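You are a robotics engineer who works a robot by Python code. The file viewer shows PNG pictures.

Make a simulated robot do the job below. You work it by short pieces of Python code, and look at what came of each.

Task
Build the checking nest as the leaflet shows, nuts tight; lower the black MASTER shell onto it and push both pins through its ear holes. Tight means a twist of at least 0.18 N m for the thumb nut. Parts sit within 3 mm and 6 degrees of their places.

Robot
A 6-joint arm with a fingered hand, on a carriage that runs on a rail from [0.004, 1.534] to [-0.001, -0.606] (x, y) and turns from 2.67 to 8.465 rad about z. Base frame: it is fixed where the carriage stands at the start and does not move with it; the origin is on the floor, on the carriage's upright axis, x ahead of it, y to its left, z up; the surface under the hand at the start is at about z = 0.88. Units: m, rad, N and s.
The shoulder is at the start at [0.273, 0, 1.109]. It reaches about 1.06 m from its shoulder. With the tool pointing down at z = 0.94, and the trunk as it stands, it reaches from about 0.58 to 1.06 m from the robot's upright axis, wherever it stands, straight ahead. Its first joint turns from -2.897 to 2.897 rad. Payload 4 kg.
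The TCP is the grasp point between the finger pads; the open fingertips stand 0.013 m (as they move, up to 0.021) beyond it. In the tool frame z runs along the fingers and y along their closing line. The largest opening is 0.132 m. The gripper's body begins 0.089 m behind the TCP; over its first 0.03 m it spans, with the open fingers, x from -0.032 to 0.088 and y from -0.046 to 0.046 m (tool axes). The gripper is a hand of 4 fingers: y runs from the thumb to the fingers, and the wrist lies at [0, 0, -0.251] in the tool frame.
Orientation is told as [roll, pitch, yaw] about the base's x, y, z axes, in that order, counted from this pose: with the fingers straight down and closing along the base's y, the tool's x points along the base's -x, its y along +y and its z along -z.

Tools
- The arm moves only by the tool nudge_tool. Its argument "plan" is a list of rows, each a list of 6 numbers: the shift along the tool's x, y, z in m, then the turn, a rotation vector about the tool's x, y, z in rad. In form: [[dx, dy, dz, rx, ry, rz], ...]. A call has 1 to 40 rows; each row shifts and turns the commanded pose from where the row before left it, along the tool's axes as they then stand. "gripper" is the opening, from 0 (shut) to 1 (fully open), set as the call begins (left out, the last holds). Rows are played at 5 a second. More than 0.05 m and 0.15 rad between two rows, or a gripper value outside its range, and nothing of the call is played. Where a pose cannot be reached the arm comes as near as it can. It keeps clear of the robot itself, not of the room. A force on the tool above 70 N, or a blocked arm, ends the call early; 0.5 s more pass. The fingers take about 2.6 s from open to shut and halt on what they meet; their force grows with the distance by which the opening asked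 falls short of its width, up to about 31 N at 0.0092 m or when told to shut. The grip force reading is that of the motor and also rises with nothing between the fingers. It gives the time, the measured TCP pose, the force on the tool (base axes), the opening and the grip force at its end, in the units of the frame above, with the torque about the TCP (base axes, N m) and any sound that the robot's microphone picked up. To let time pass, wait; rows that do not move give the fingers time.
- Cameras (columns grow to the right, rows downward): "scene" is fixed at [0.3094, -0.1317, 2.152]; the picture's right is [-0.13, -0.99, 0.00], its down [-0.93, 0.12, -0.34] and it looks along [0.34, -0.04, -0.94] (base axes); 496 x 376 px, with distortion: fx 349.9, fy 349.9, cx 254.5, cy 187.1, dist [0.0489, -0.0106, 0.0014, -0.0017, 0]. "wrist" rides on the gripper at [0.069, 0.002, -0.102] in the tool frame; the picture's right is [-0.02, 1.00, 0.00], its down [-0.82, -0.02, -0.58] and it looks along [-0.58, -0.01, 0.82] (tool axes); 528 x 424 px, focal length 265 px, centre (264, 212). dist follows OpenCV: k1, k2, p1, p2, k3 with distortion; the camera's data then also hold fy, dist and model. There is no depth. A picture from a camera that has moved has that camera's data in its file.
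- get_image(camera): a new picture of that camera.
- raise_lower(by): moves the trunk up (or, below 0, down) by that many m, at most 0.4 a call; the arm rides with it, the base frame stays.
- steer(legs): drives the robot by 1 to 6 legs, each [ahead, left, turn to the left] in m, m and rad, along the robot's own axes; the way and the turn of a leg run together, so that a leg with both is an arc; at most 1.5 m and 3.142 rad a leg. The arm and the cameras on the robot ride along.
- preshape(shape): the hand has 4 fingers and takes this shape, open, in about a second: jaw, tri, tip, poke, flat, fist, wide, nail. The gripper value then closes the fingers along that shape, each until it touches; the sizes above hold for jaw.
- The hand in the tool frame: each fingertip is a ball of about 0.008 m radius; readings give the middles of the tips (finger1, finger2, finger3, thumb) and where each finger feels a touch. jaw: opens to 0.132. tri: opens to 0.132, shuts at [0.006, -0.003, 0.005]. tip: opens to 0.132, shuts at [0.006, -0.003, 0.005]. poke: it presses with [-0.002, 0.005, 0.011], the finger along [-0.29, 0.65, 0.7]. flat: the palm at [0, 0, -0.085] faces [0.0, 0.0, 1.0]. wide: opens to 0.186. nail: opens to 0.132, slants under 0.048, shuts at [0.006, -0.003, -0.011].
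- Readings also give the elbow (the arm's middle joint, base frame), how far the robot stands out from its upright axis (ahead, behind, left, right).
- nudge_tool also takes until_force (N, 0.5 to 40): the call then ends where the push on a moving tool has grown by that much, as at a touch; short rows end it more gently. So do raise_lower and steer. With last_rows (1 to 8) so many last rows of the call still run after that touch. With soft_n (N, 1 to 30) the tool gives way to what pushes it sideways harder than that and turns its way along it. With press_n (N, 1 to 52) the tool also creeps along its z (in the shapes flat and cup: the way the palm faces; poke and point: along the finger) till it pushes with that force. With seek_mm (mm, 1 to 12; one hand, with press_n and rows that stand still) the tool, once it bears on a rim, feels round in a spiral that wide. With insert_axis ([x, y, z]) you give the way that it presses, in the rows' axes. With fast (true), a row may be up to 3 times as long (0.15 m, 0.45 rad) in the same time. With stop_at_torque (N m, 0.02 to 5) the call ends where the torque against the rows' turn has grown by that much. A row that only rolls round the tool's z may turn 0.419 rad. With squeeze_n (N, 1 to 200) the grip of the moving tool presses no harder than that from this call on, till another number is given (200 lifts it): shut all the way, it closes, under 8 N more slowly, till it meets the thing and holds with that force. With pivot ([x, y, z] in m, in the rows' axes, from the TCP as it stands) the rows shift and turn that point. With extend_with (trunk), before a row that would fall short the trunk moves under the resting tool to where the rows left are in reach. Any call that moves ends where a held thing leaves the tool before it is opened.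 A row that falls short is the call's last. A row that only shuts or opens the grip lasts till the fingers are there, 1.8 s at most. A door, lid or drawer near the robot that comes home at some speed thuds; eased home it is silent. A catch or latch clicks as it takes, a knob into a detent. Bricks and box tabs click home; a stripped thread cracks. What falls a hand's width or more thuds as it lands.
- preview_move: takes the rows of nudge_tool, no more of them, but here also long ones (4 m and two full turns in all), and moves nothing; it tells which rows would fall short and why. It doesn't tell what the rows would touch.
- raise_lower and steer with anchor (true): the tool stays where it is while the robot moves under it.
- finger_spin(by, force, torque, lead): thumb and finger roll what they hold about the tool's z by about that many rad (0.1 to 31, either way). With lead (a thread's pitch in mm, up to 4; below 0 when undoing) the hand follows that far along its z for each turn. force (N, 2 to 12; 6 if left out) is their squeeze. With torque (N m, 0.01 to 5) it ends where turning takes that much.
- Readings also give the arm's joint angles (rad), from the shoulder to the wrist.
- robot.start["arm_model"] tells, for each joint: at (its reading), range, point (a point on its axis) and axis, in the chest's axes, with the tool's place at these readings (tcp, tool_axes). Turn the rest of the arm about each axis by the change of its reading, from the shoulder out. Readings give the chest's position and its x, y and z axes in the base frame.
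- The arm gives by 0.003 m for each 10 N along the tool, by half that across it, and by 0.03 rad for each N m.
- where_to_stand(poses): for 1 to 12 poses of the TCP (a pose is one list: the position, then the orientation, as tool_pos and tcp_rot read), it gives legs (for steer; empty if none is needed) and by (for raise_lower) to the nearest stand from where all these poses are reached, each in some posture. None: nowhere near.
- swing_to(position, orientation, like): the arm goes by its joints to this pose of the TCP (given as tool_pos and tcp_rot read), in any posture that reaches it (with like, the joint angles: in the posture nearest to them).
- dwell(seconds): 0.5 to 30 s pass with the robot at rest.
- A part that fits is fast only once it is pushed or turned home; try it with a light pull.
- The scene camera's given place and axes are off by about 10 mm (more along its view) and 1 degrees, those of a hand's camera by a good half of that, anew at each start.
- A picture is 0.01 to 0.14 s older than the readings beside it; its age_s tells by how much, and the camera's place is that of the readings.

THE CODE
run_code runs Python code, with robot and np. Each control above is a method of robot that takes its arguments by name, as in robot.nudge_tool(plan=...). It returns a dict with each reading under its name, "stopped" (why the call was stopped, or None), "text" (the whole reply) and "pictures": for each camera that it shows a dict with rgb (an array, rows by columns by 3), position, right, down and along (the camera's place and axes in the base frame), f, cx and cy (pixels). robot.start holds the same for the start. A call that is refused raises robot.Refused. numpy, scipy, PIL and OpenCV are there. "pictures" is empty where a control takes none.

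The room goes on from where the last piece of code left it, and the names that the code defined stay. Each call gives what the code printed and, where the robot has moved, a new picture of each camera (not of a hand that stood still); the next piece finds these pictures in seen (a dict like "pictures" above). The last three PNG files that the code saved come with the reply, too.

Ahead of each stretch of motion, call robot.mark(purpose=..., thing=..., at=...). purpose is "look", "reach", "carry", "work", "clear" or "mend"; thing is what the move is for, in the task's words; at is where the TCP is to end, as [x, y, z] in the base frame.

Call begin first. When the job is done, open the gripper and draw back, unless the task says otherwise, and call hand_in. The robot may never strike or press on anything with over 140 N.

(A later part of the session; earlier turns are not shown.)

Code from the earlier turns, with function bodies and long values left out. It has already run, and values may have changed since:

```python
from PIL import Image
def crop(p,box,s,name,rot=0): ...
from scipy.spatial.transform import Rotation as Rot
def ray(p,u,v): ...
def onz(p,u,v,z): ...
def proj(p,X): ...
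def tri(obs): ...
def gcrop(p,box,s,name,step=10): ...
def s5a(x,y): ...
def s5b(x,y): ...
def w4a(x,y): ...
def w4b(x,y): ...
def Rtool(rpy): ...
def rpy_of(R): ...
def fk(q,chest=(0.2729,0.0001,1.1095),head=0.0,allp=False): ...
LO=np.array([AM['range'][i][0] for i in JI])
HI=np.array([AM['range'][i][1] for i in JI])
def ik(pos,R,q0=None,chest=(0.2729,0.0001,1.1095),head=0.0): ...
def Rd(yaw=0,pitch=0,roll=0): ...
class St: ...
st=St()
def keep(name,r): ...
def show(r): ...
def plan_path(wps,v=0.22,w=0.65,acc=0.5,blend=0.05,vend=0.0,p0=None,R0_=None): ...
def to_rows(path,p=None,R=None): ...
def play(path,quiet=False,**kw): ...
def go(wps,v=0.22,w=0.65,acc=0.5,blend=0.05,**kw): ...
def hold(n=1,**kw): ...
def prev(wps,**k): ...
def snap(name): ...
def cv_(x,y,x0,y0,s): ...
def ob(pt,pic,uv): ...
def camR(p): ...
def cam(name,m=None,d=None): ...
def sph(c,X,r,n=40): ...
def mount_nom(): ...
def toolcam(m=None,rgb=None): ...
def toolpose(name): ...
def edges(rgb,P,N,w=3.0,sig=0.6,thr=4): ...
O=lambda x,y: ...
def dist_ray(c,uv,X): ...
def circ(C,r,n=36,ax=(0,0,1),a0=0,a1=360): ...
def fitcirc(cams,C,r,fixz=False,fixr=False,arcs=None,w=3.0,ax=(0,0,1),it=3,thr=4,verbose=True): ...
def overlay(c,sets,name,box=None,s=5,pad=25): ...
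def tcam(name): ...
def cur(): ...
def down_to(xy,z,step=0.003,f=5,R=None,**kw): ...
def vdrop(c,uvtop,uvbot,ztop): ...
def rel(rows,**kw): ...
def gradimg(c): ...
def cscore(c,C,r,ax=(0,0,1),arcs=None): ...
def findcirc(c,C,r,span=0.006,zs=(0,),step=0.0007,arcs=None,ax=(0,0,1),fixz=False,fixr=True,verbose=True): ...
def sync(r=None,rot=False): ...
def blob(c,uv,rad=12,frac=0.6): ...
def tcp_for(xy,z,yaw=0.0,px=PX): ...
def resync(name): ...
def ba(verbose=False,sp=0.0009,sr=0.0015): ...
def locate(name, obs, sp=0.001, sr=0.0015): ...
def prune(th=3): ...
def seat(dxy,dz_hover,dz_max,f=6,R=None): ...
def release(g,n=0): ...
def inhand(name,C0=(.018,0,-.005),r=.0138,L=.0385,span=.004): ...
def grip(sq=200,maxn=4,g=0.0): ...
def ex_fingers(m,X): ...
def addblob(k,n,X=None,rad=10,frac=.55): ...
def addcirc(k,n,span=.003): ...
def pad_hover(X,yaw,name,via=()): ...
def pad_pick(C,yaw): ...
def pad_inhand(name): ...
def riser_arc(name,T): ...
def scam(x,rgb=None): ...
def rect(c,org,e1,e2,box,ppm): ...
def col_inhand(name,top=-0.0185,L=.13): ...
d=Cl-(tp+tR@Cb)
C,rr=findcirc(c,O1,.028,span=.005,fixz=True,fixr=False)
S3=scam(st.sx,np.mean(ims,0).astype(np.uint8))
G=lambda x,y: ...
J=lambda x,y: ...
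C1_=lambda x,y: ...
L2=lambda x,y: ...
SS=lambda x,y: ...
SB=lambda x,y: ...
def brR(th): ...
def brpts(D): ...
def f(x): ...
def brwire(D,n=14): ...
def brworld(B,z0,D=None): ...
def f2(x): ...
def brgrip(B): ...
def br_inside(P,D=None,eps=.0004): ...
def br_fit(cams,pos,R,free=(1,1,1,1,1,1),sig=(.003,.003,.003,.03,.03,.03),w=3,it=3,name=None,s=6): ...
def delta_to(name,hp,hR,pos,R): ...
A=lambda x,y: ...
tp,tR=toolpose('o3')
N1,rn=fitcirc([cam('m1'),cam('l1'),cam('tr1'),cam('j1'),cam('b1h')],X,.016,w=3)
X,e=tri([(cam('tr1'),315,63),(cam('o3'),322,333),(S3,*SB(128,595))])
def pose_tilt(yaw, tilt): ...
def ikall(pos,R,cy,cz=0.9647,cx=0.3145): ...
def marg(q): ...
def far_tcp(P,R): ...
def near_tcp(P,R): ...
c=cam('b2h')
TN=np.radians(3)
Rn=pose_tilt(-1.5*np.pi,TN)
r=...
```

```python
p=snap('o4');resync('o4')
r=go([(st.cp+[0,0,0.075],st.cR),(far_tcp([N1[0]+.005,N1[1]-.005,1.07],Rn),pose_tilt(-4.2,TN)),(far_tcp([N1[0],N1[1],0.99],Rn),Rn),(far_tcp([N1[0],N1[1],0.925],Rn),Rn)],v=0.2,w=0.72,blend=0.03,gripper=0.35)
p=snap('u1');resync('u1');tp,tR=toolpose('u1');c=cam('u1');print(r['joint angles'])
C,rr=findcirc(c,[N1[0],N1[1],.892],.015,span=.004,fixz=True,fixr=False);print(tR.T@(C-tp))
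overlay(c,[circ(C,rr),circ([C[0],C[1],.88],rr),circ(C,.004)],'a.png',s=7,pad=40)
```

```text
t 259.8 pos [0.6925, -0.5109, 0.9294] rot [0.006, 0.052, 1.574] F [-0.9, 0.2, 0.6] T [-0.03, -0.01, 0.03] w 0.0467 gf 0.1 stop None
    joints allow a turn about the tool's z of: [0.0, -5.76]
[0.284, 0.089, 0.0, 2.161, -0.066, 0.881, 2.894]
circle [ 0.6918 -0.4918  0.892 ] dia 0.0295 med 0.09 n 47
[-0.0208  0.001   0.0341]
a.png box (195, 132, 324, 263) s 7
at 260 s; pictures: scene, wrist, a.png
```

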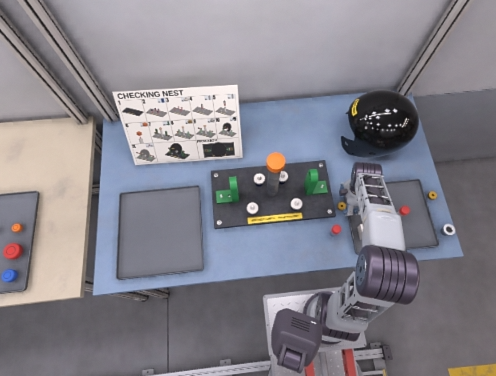

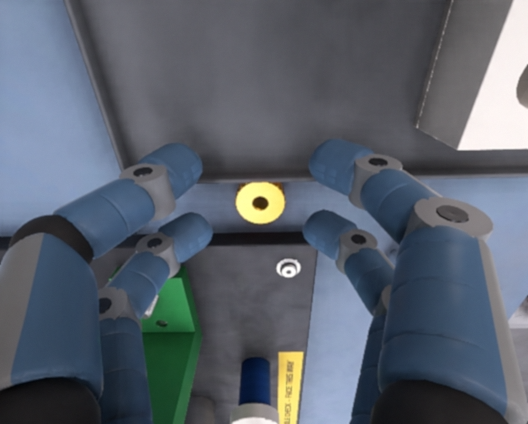

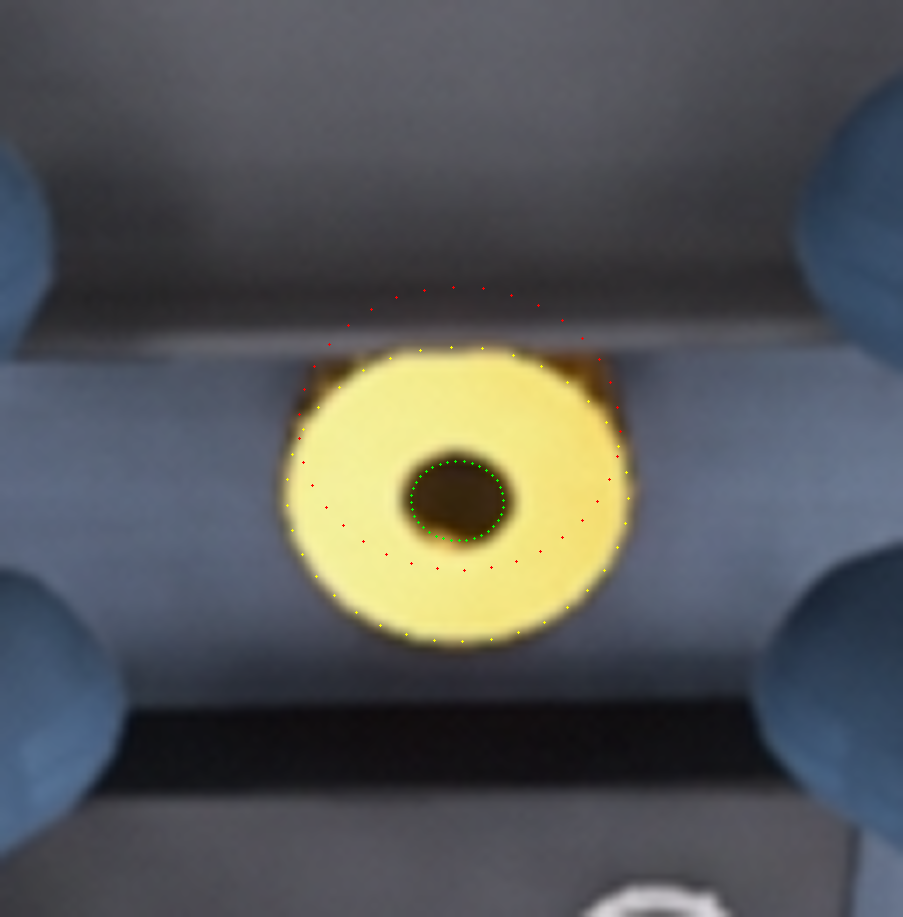

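```python
C=np.array([.692,-.4925,.892])
r=go([(far_tcp([C[0],C[1],0.905],Rn),Rn),(far_tcp([C[0],C[1]-.0002,0.8925],Rn),Rn)],v=0.08,blend=0.005)
r=hold(3,press_n=4)
r=hold(1,gripper=0.0,squeeze_n=16,press_n=4)
for i in range(3):
    if r['finger_force']>=10: break
    r=hold(1)
print(r['fingertips'])
robot.mark(purpose='carry',thing='thumb nut',at=[0.77,-0.031,0.935])
r=go([(st.cp+[0,0,0.03],Rn)],v=0.06);print(r['fingertips'])
p=snap('u2');c=tcam('u2');axn=Rn.T@[0,0,1.];print(axn)
Ch,_=findcirc(c,[-.018,0,.002],.0148,span=.003,zs=(-.002,0,.002),ax=axn)
overlay(c,[circ(Ch,.0148,ax=axn),circ(Ch-.012*axn,.0148,ax=axn),circ(Ch,.0047,ax=axn)],'a.png',s=8,pad=30)
```

```text
t 260.8 pos [0.6909, -0.511, 0.8983] rot [-0.005, 0.054, 1.567] F [-0.7, -0.6, 0.4] T [0.0, 0.03, -0.02] w 0.0467 gf 0.0 stop None
    joints allow a turn about the tool's z of: [0.0, -5.934]
t 261.6 pos [0.6912, -0.5118, 0.8973] rot [0.0, 0.055, 1.564] F [0.7, 0.0, 4.0] T [-0.06, 0.12, -0.02] w 0.0467 gf 0.1 stop None
    mean force: [-0.2, -0.11, 2.49]
    touch: [[0.0139, 0.0315, 0.0137], -, -, -]
    joints allow a turn about the tool's z of: [0.0, -5.934]
t 263.1 pos [0.6911, -0.5118, 0.8974] rot [-0.002, 0.055, 1.564] F [-0.4, -0.5, 5.7] T [-0.05, 0.05, -0.02] w 0.0184 gf 0.0 stop None
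    touch: [[0.0138, 0.0204, 0.0143], [-0.0172, 0.0153, 0.0056], [-0.02, -0.0151, 0.0055], [0.015, -0.0153, 0.0135]]
    joints allow a turn about the tool's z of: [0.0, -5.934]
t 263.8 pos [0.6922, -0.5119, 0.8982] rot [-0.008, 0.056, 1.566] F [0.8, -0.3, 4.8] T [-0.08, -0.04, 0.01] w 0.0057 gf 0.1 stop None
    mean force: [-0.07, 0.1, 5.23]
    touch: [[0.0146, 0.0103, 0.0149], [-0.0175, 0.014, 0.0059], [-0.0205, -0.0149, 0.0056], [0.0135, -0.006, 0.0147]]
    joints allow a turn about the tool's z of: [0.0, -5.934]
t 264.5 pos [0.6923, -0.5103, 0.8981] rot [-0.007, 0.056, 1.566] F [-0.3, -0.1, 1.0] T [-0.03, 0.02, -0.01] w 0.0057 gf 16.2 stop None
    mean force: [0.42, -0.02, 4.67]
    touch: [-, [-0.018, 0.0149, 0.0042], [-0.0188, -0.0146, 0.0033], -]
    joints allow a turn about the tool's z of: [0.0, -5.934]
[[0.0176, 0.0068, 0.0048], [-0.0181, 0.0203, 0.0044], [-0.0186, -0.0193, 0.0045], [0.0171, -0.0029, 0.0037]]
t 265.5 pos [0.69, -0.5116, 0.9009] rot [-0.006, 0.055, 1.566] F [0.0, 0.2, -1.1] T [-0.05, 0.0, -0.02] w 0.0052 gf 16.2 stop stopped in row 3: the held thing left the tool; the commanded pose is now the measured one
    touch: [-, [-0.0179, 0.0149, 0.0041], [-0.0182, -0.0144, 0.0041], -]
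    joints allow a turn about the tool's z of: [0.0, -5.934]
    stopped in row 3: the held thing left the tool; the commanded pose is now the measured one
[[0.0176, 0.0068, 0.0048], [-0.0181, 0.0203, 0.0044], [-0.0177, -0.0194, 0.0042], [0.0179, -0.0035, 0.0052]]
[ 0.0523  0.     -0.9986]
circle [-0.0186  0.0005  0.0026] dia 0.0296 med 0.11 n 38
a.png box (198, 166, 316, 286) s 8
at 265 s; pictures: scene, wrist, a.png
```

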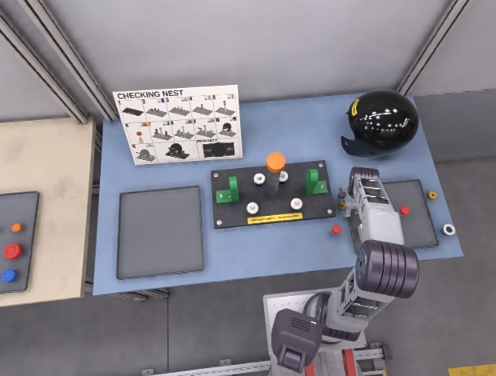

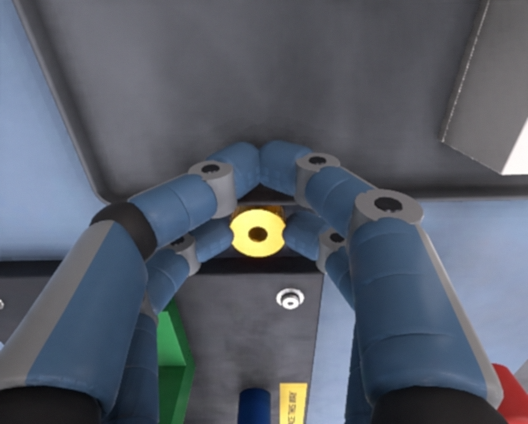

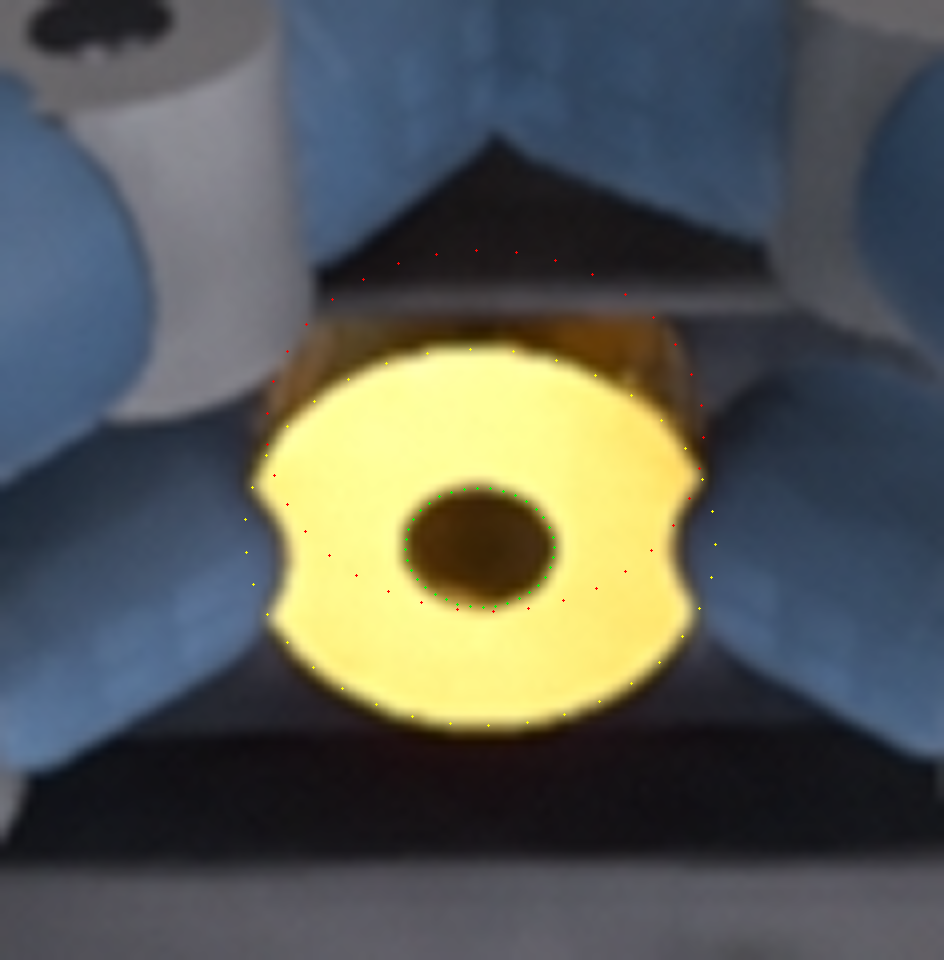

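```python
sync(rot=True)
r=go([(st.cp+[0,0,0.04],Rn)],v=0.08);print(r['fingertips'])
p=snap('u3');c=tcam('u3');Ch,_=findcirc(c,Ch,.0148,span=.003,zs=(-.002,0,.002),ax=axn)
overlay(c,[circ(Ch,.0148,ax=axn),circ(Ch-.012*axn,.0148,ax=axn),circ(Ch,.0047,ax=axn)],'a.png',s=8,pad=20)
```

```text
t 266.6 pos [0.6925, -0.5096, 0.9419] rot [0.002, 0.054, 1.576] F [0.6, 0.0, -0.7] T [0.0, -0.02, -0.02] w 0.0052 gf 16.4 stop None
    touch: [-, [-0.0175, 0.0148, 0.0032], [-0.0192, -0.0138, 0.0042], -]
    joints allow a turn about the tool's z of: [0.0, -5.76]
[[0.0176, 0.0068, 0.0048], [-0.0181, 0.0203, 0.0044], [-0.0177, -0.0194, 0.0042], [0.0179, -0.0035, 0.0052]]
circle [-0.0185  0.0005  0.0026] dia 0.0296 med 0.08 n 39
a.png box (208, 176, 306, 276) s 8
at 267 s; pictures: scene, wrist, a.png
```

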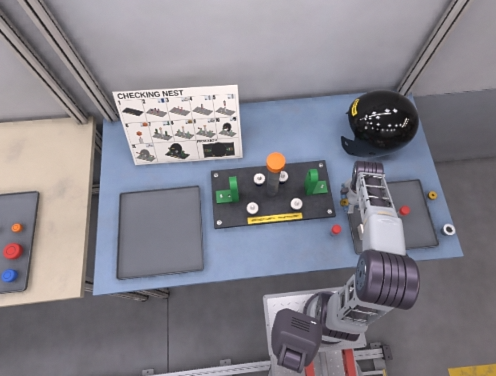

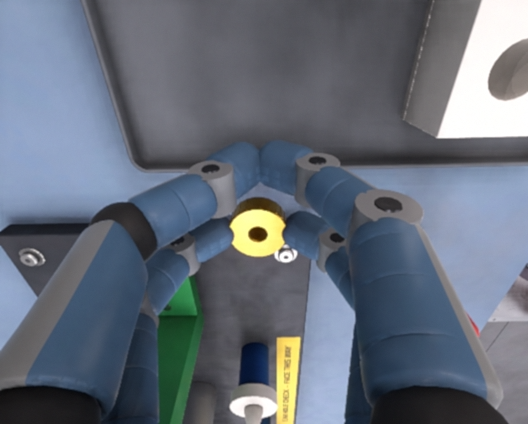

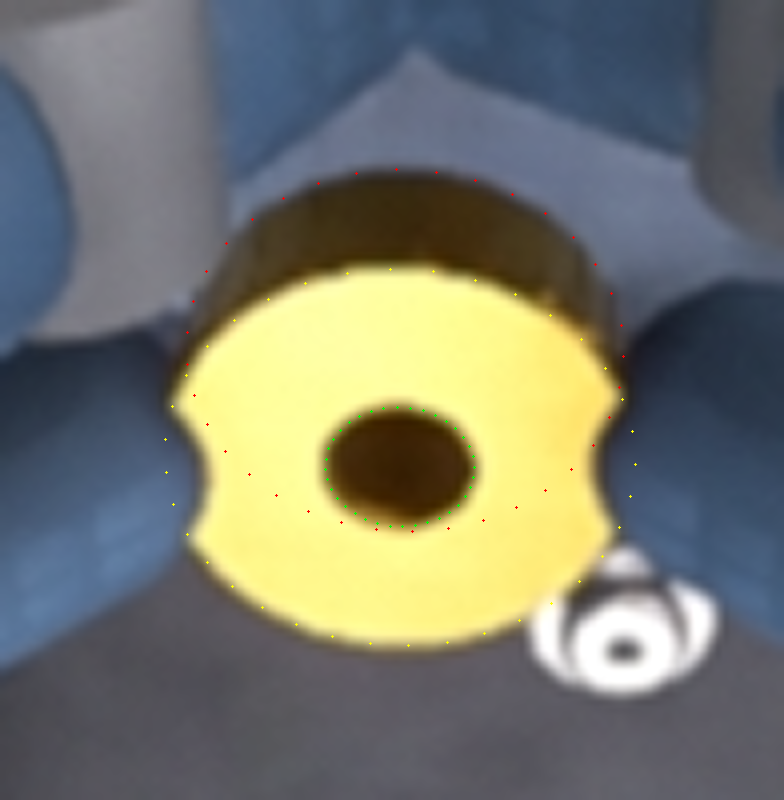

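```python
def nutpose(Ptop,yaw,Ch,tilt):
    R=pose_tilt(yaw,tilt);return (np.array(Ptop)-R@Ch,R)
SL=np.array([.771,-.0486,.9227]);Y0=np.radians(-62)
xt=Rd(Y0)[:,0]
wps=[((0.68,-0.505,1.01),pose_tilt(-4.6,TN)),((0.61,-0.42,1.02),pose_tilt(-4.1,TN)),((0.60,-0.10,1.02),pose_tilt(-2.3,TN)),((0.68,0.03,1.0),pose_tilt(-1.4,TN)),nutpose(SL+0.042*xt+[0,0,.024],Y0,Ch,TN)]
r=go(wps,v=0.2,w=0.72,acc=0.4,blend=0.05)
p=snap('u4');resync('u4');tp,tR=toolpose('u4');print(r['joint angles'])
c=tcam('u4');Ch,_=findcirc(c,Ch,.0148,span=.002,zs=(-.002,0,.002),ax=axn)
c=cam('u4');bL,bLR=br_fit([c],[.771,-.0486,.8965],brR(np.pi/2),free=(1,1,1,0,0,1))
overlay(c,[brworld([bL[0],bL[1],np.pi/2],bL[2]),circ(SL,.0038,16)],'a.png',s=5,box=(160,170,380,400))
```

```text
t 272.8 pos [0.7453, 0.0054, 0.9502] rot [-0.005, 0.061, -1.081] F [0.4, -0.3, -0.9] T [0.04, 0.02, 0.0] w 0.0052 gf 16.2 stop None
    touch: [-, [-0.0184, 0.0136, 0.0043], [-0.0194, -0.0135, 0.0039], -]
    joints allow a turn about the tool's z of: [2.793, -3.142]
[-0.714, 0.457, 0.0, 1.562, 0.068, 1.114, 0.194]
circle [-0.0188  0.0003  0.003 ] dia 0.0296 med 0.2 n 38
bracket [ 0.7705 -0.0482  0.8955] [-0.      0.      1.5722] n 106 med 0.11
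a.png box (160, 170, 380, 400) s 5
at 273 s; pictures: scene, wrist, a.png
```

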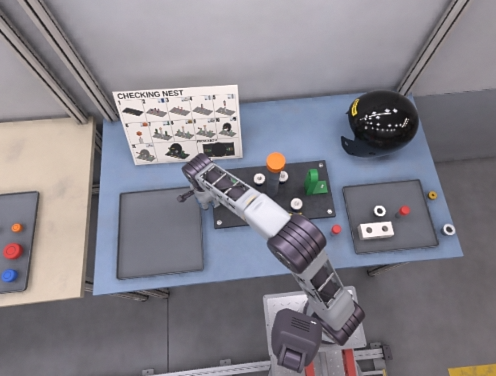

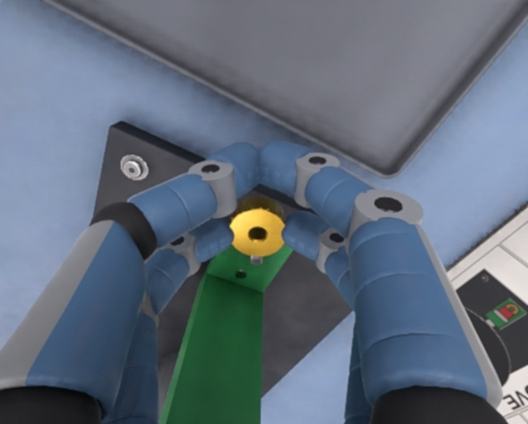

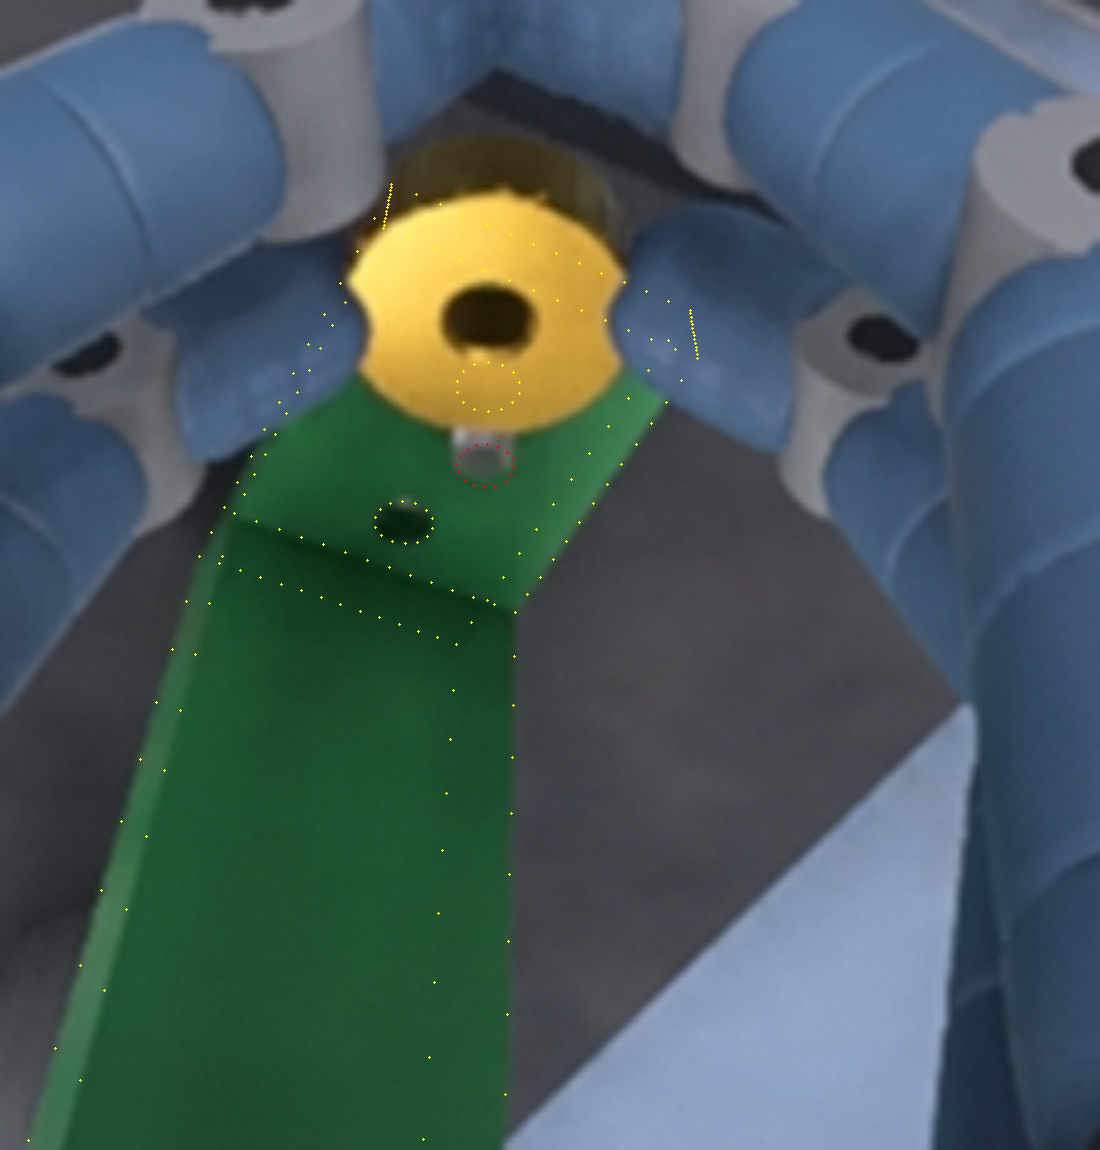

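```python
r=go([nutpose(SL+0.012*xt+[0,0,.019],Y0,Ch,TN),nutpose(SL+[0,0,.016],Y0,Ch,TN)],v=0.025,blend=0.005,until_force=5)
p=snap('u5');tp,tR=toolpose('u5');c=cam('u5')
b2_,_=br_fit([c],bL,bLR,free=(1,1,0,0,0,1))
print('nut',tp+tR@Ch,'axis',tR@axn,'stud now',SL+(b2_-bL))
overlay(c,[brworld([b2_[0],b2_[1],np.pi/2],b2_[2])],'a.png',s=4,box=(160,170,380,424))
```

```text
t 275.1 pos [0.7603, -0.0326, 0.9439] rot [0.006, 0.047, -1.081] F [-0.3, -0.6, -1.2] T [0.0, 0.0, 0.0] w 0.0052 gf 15.7 stop None
    touch: [-, [-0.0178, 0.0144, 0.0036], [-0.0196, -0.0143, 0.0039], -]
    joints allow a turn about the tool's z of: [2.793, -3.142]
bracket [ 0.7716 -0.0495  0.8955] [-0.      0.      1.5675] n 22 med 0.1
nut [ 0.7684 -0.049   0.9405] axis [-0.009   0.0012  1.    ] stud now [ 0.7721 -0.0499  0.9227]
a.png box (160, 170, 380, 424) s 4
at 275 s; pictures: scene, wrist, a.png
```

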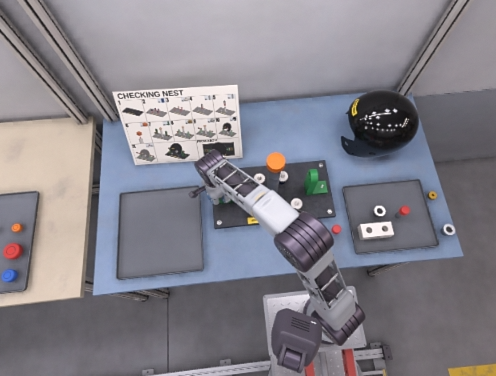

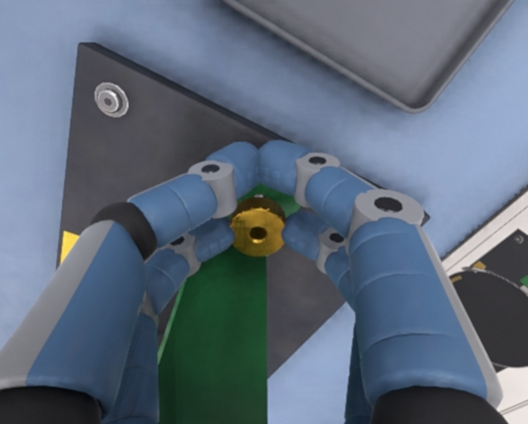

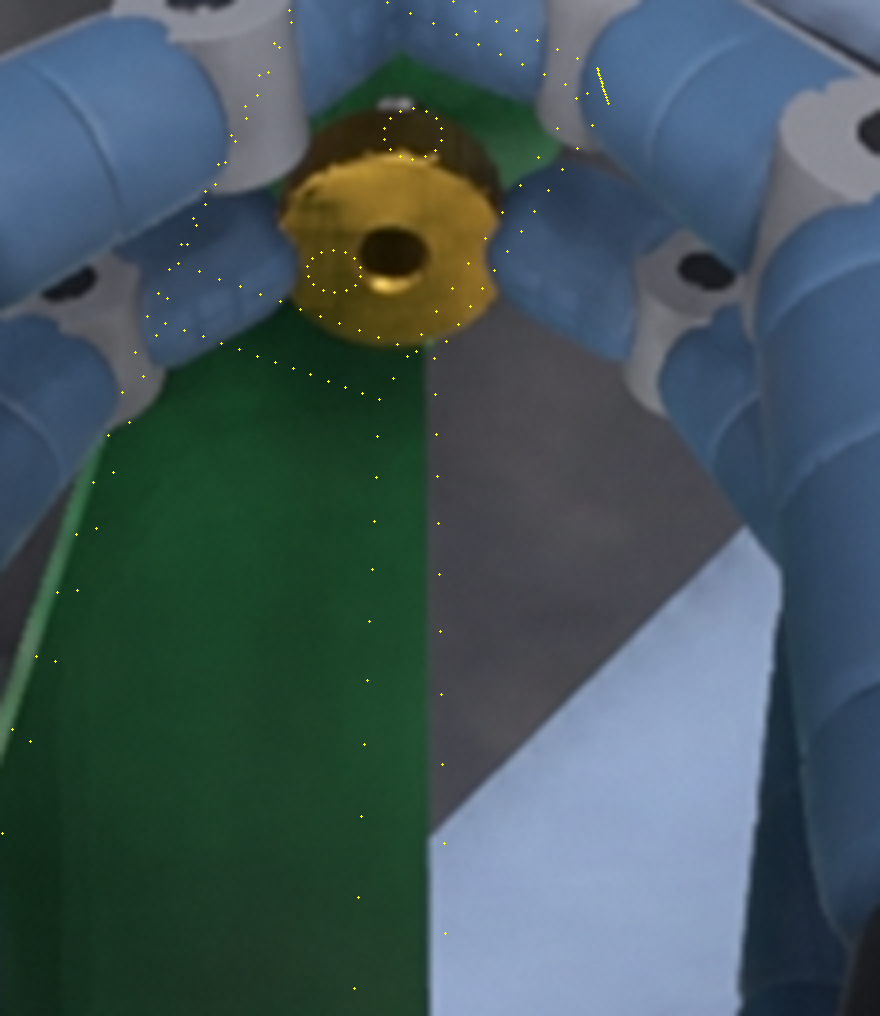

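```python
print(st.cp, rpy_of(st.cR))
print(st.last['text'])
```

```text
[ 0.762  -0.0323  0.9427] [-0.      0.0524 -1.0821]
clock: 275.1
tool_pos: [0.7603, -0.0326, 0.9439]
tcp_rot: [0.006, 0.047, -1.081]
contact_force: [-0.3, -0.6, -1.2]
torque: [0.0, 0.0, 0.0]
grip_width: 0.0052
finger_force: 15.7
shape: tri
fingertips: [[0.0176, 0.0068, 0.0048], [-0.0174, 0.019, 0.0034], [-0.0177, -0.0194, 0.0042], [0.0179, -0.0035, 0.0052]]
touch: [-, [-0.0178, 0.0144, 0.0036], [-0.0196, -0.0143, 0.0039], -]
joint angles: [-0.653, 0.433, 0.0, 1.62, 0.049, 1.075, 0.14]
elbow: [0.4869, -0.2579, 1.3333]
joints allow a turn about the tool's z of: [2.793, -3.142]
trunk travel left (down, up): [-0.28, 0.348]
robot x, y, heading: [-0.0072, -0.3877, 0.004]
stands out: [0.827, 0.3, 2.149, 0.451]
chest position: [0.3151, -0.387, 0.9659]
chest axes: [[1.0, -0.0018, 0.0], [0.0018, 1.0, 0.0], [0.0, 0.0, 1.0]]
at 275 s; pictures: none, as the robot has not moved
```

```python
snap('u6')
c=cam('u6');gcrop(c,(180,130,350,300),6,'a.png')
Image.fromarray(c['rgb']).resize((1056,848)).save('b.png')
```

```text
at 275 s; pictures: a.png, b.png
```

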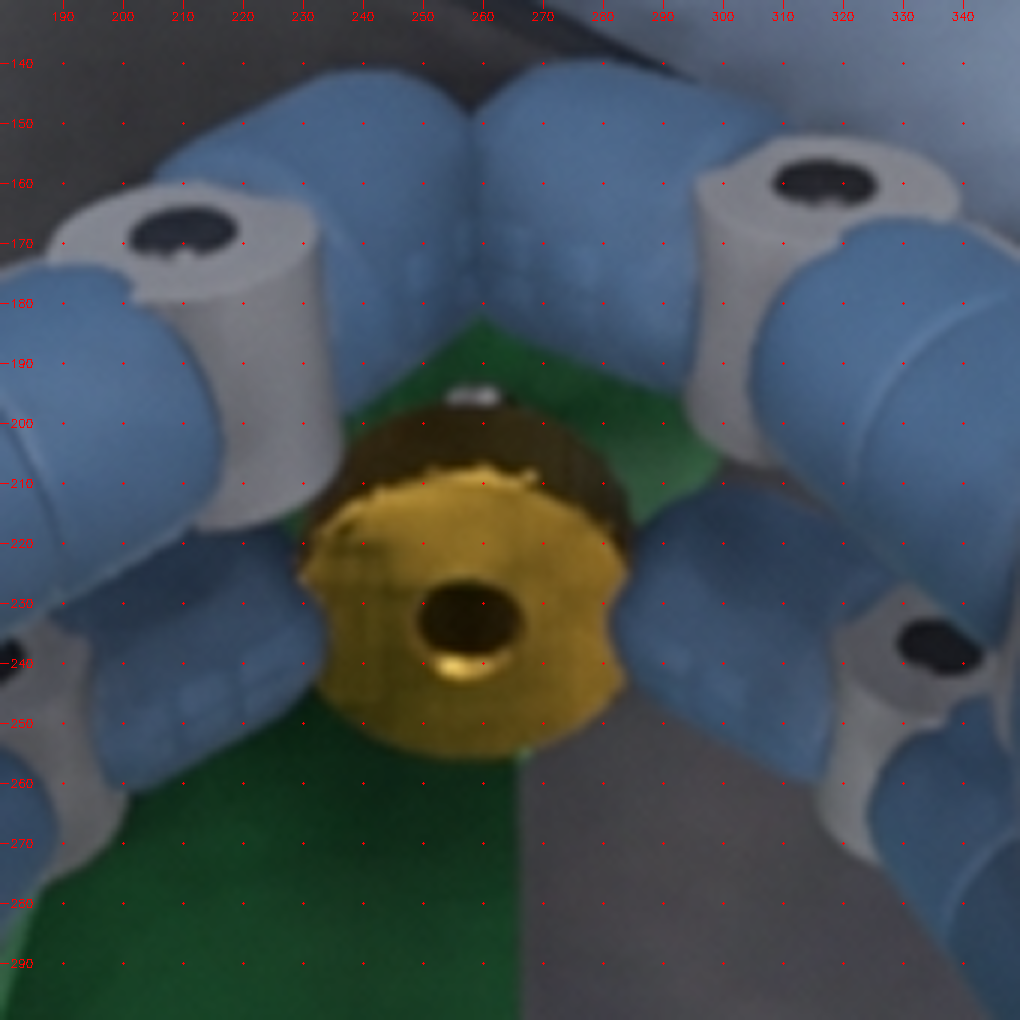

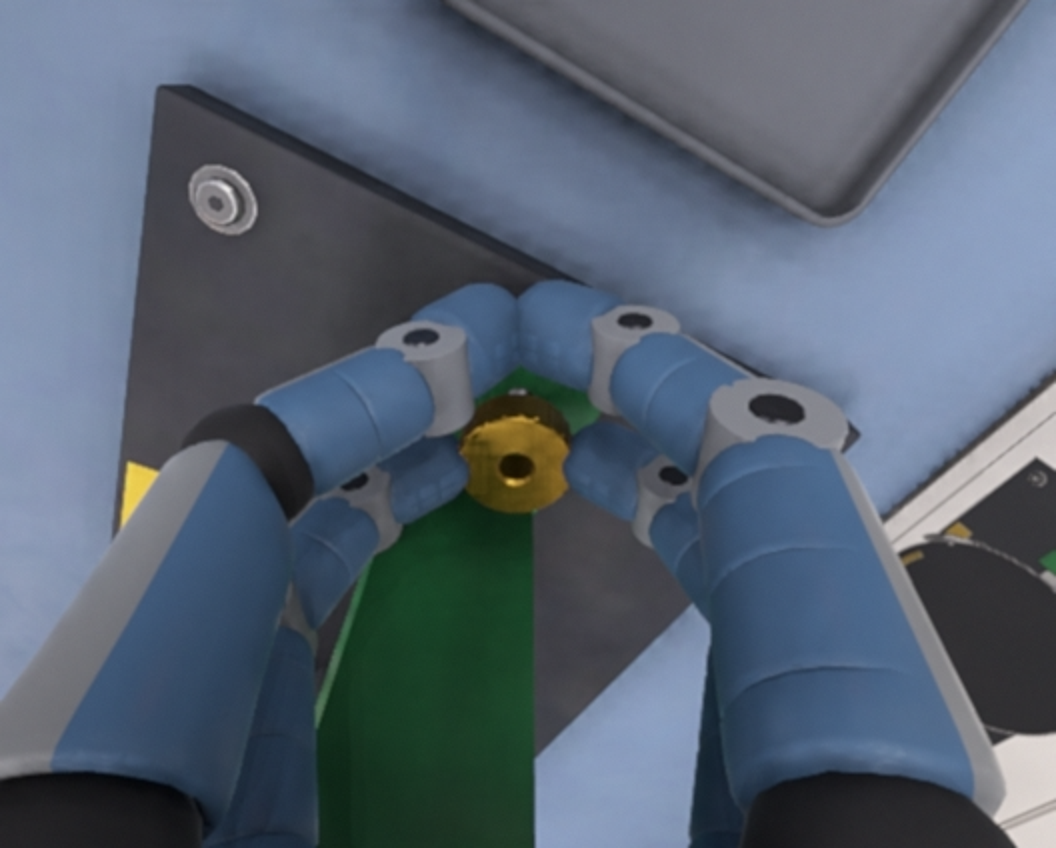

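```python
c=cam('u6')
e=onz(c,(258.3,193.8),0.908); print('stud base near edge',e)
d=(c['position']-e)[:2];d/=np.linalg.norm(d)
print('stud centre',e[:2]-d*0.004)
tp,tR=toolpose('u6');print(tp,rpy_of(tR))
print('nut top',tp+tR@Ch,'axis',tR@axn)
print('hole px->',onz(c,(257.8,232.6),(tp+tR@Ch)[2]))
p,Rr=br_fit([c],bL+np.array([-0.001,-0.001,0]),bLR,free=(1,1,0,0,0,1),w=5,name='a.png')
print(bL)
```

```text
Traceback (most recent call last):
  File "code108", line 2, in <module>
    e=onz(c,(258.3,193.8),0.908); print('stud base near edge',e)
TypeError: onz() missing 1 required positional argument: 'z'
at 275 s; pictures: none, as the robot has not moved
```

```python
e=onz(c,258.3,193.8,0.908); print('stud base near edge',e)
d=(c['position']-e)[:2];d/=np.linalg.norm(d)
print('stud centre',e[:2]-d*0.004)
tp,tR=toolpose('u6');print(tp,rpy_of(tR))
print('nut top',tp+tR@Ch,'axis',tR@axn)
print('hole px->',onz(c,257.8,232.6,(tp+tR@Ch)[2]))
p,Rr=br_fit([c],bL+np.array([-0.001,-0.001,0]),bLR,free=(1,1,0,0,0,1),w=5,name='a.png')
print(bL)
```

```text
stud base near edge [ 0.7661 -0.0444  0.908 ]
stud centre [ 0.7677 -0.048 ]
[ 0.7594 -0.0327  0.9444] [ 0.0074  0.0471 -1.0846]
nut top [ 0.7684 -0.049   0.9405] axis [-0.009   0.0012  1.    ]
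hole px-> [ 0.7683 -0.0481  0.9405]
bracket [ 0.7661 -0.0515  0.8955] [-0.      0.      1.6576] n 46 med 0.11
a.png box (139, 175, 314, 424) s 6
[ 0.7705 -0.0482  0.8955]
at 275 s; pictures: a.png
```

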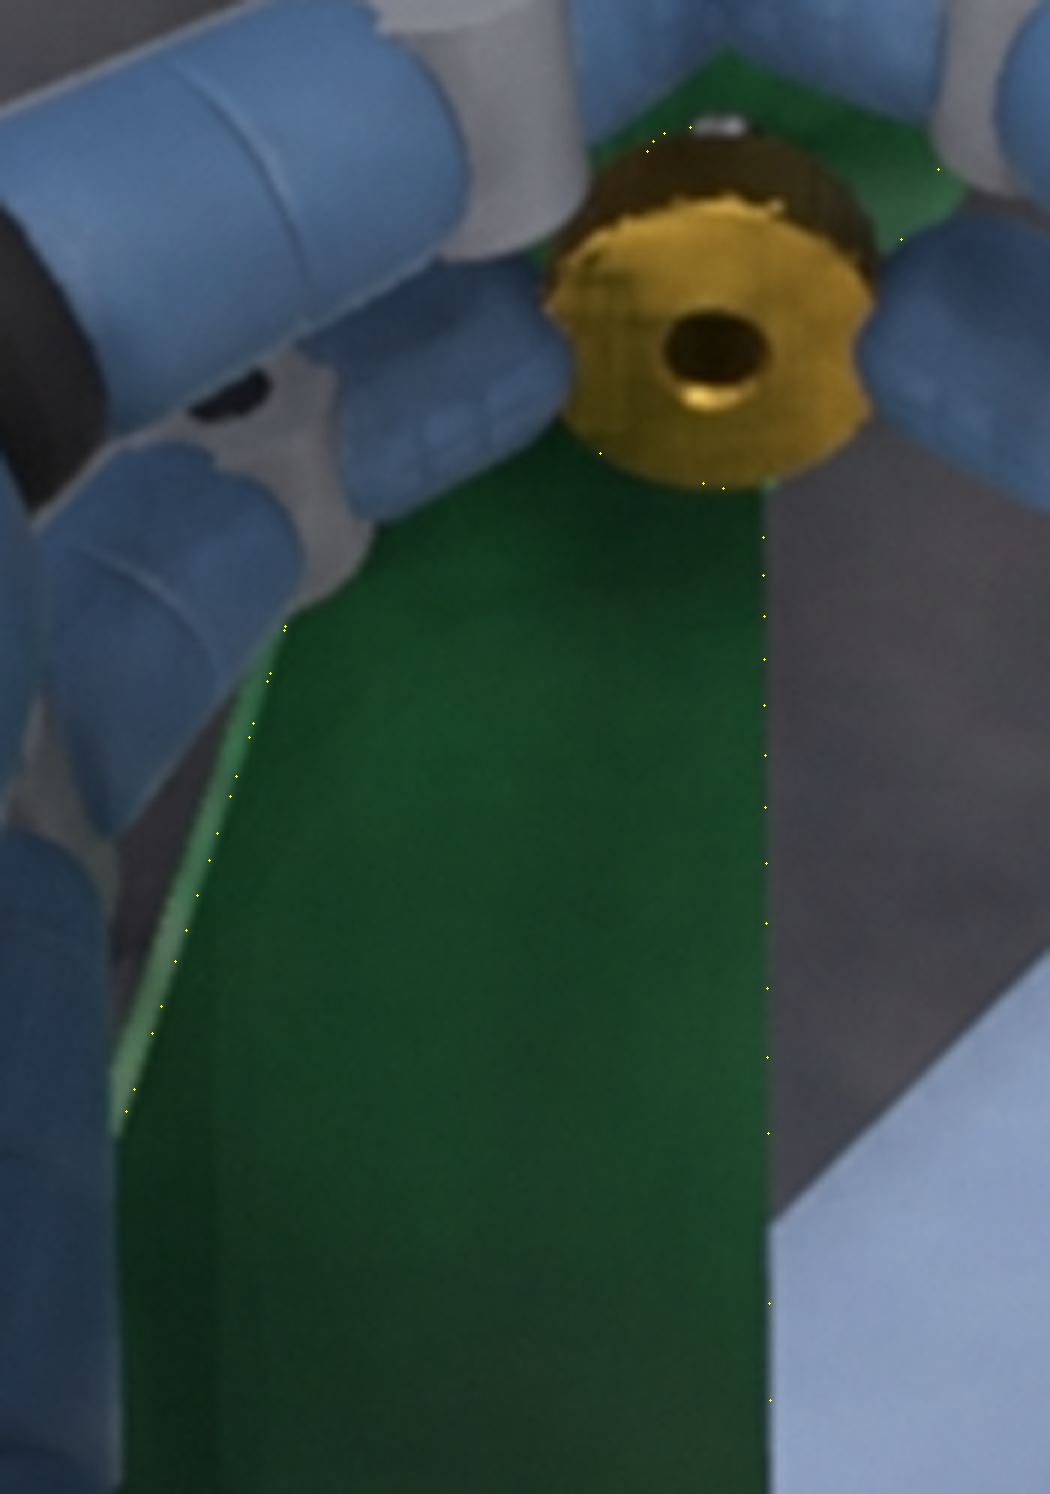

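```python
robot.mark(purpose='carry',thing='thumb nut',at=[0.762,-0.032,0.935])
p0=st.cp.copy()
r=down_to(p0[:2]+[-0.0002,0.0002],p0[2]-0.018,step=0.002,f=3)
print(r['text'])
snap('u7');c=cam('u7');gcrop(c,(180,130,350,300),6,'a.png')
tp,tR=toolpose('u7');print(tp,rpy_of(tR),'nut top',tp+tR@Ch)
```

```text
t 277.6 pos [0.7622, -0.0327, 0.9294] rot [0.007, 0.044, -1.082] F [0.6, 0.0, 0.5] T [-0.02, 0.0, 0.02] w 0.0052 gf 15.7 stop stopped in row 10: the force on the tool changed by as much as was asked; the commanded pose now lies on the row's line, as far along as the tool got
    touch: [-, [-0.0181, 0.0145, 0.0043], [-0.0188, -0.0144, 0.0045], -]
    joints allow a turn about the tool's z of: [2.793, -3.142]
    stopped in row 10: the force on the tool changed by as much as was asked; the commanded pose now lies on the row's line, as far along as the tool got
clock: 277.6
tool_pos: [0.7622, -0.0327, 0.9294]
tcp_rot: [0.007, 0.044, -1.082]
contact_force: [0.6, 0.0, 0.5]
torque: [-0.02, 0.0, 0.02]
grip_width: 0.0052
finger_force: 15.7
shape: tri
fingertips: [[0.0176, 0.0068, 0.0048], [-0.0174, 0.02, 0.0044], [-0.0177, -0.0194, 0.0042], [0.0179, -0.0035, 0.0052]]
touch: [-, [-0.0181, 0.0145, 0.0043], [-0.0188, -0.0144, 0.0045], -]
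joint angles: [-0.653, 0.447, 0.0, 1.639, 0.049, 1.042, 0.14]
elbow: [0.4873, -0.2514, 1.331]
joints allow a turn about the tool's z of: [2.793, -3.142]
trunk travel left (down, up): [-0.28, 0.348]
robot x, y, heading: [-0.0072, -0.3877, 0.004]
stands out: [0.828, 0.3, 2.149, 0.451]
chest position: [0.315, -0.387, 0.966]
chest axes: [[1.0, -0.0019, 0.0], [0.0019, 1.0, 0.0], [0.0, 0.0, 1.0]]
stopped in row 10: the force on the tool changed by as much as was asked; the commanded pose now lies on the row's line, as far along as the tool got
[ 0.7599 -0.0324  0.9307] [ 0.0071  0.0449 -1.0842] nut top [ 0.769  -0.0488  0.9268]
at 278 s; pictures: scene, wrist, a.png
```

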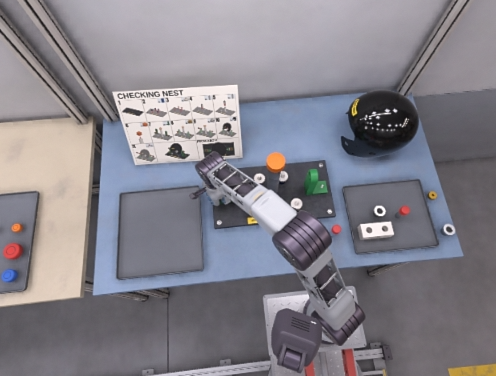

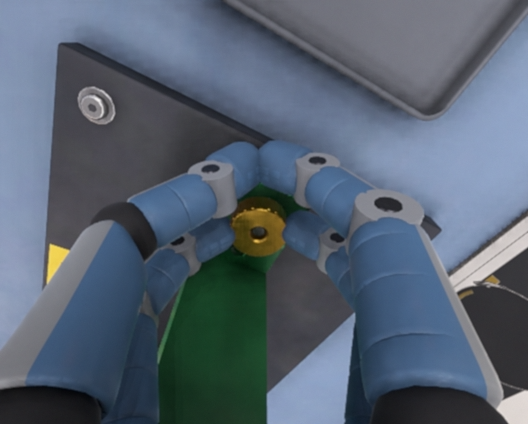

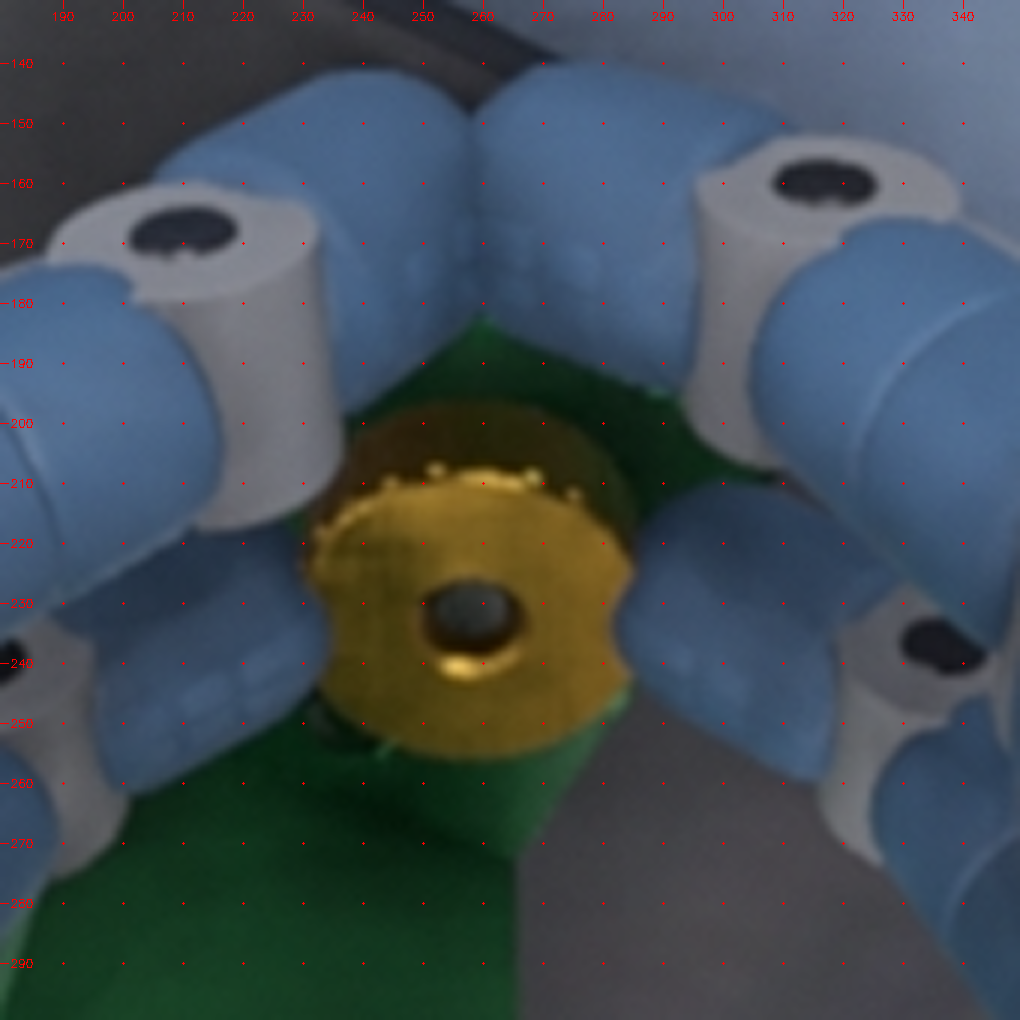

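```python
def turn_path(dyaw,piv,step=0.14,dz=0.0,p0=None,R0=None):
    p0=st.cp if p0 is None else p0;R0=st.cR if R0 is None else R0
    P=p0+R0@piv;n=max(1,int(np.ceil(abs(dyaw)/step)));out=[]
    for k in range(1,n+1):
        R=Rot.from_rotvec([0,0,dyaw*k/n]).as_matrix()@R0
        out.append((P-R@piv+[0,0,dz*k/n],R))
    return out
def play_turn(path,**kw):
    r=robot.nudge_tool(plan=to_rows(path),**kw);st.last=r;show(r)
    if r['stopped']: sync(r,rot=True)
    else: st.cR=path[-1][1].copy();st.cp=np.r_[path[-1][0][:2],r['tool_pos'][2]] if 'press_n' in kw else path[-1][0].copy()
    return r
Ch=np.array([-0.0188,0.0005,0.003])
robot.mark(purpose='work',thing='thumb nut',at=[0.778,-0.032,0.928])
r=play_turn(turn_path(np.radians(-56),Ch),press_n=3,stop_at_torque=0.25)
snap('u8');c=cam('u8');gcrop(c,(180,130,350,300),6,'a.png')
tp,tR=toolpose('u8');print(tp,rpy_of(tR),'nut top',tp+tR@Ch)
```

```text
t 279.5 pos [0.7779, -0.0332, 0.9286] rot [0.008, 0.047, -2.062] F [0.0, 2.3, 3.3] T [-0.02, 0.02, 0.0] w 0.0052 gf 15.9 stop None
    touch: [-, [-0.0175, 0.0153, 0.0032], [-0.0188, -0.014, 0.0034], -]
    joints allow a turn about the tool's z of: [1.745, -4.014]
[ 0.7778 -0.0339  0.9286] [ 0.0098  0.0477 -2.0653] nut top [ 0.7694 -0.0505  0.9247]
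at 280 s; pictures: scene, wrist, a.png
```

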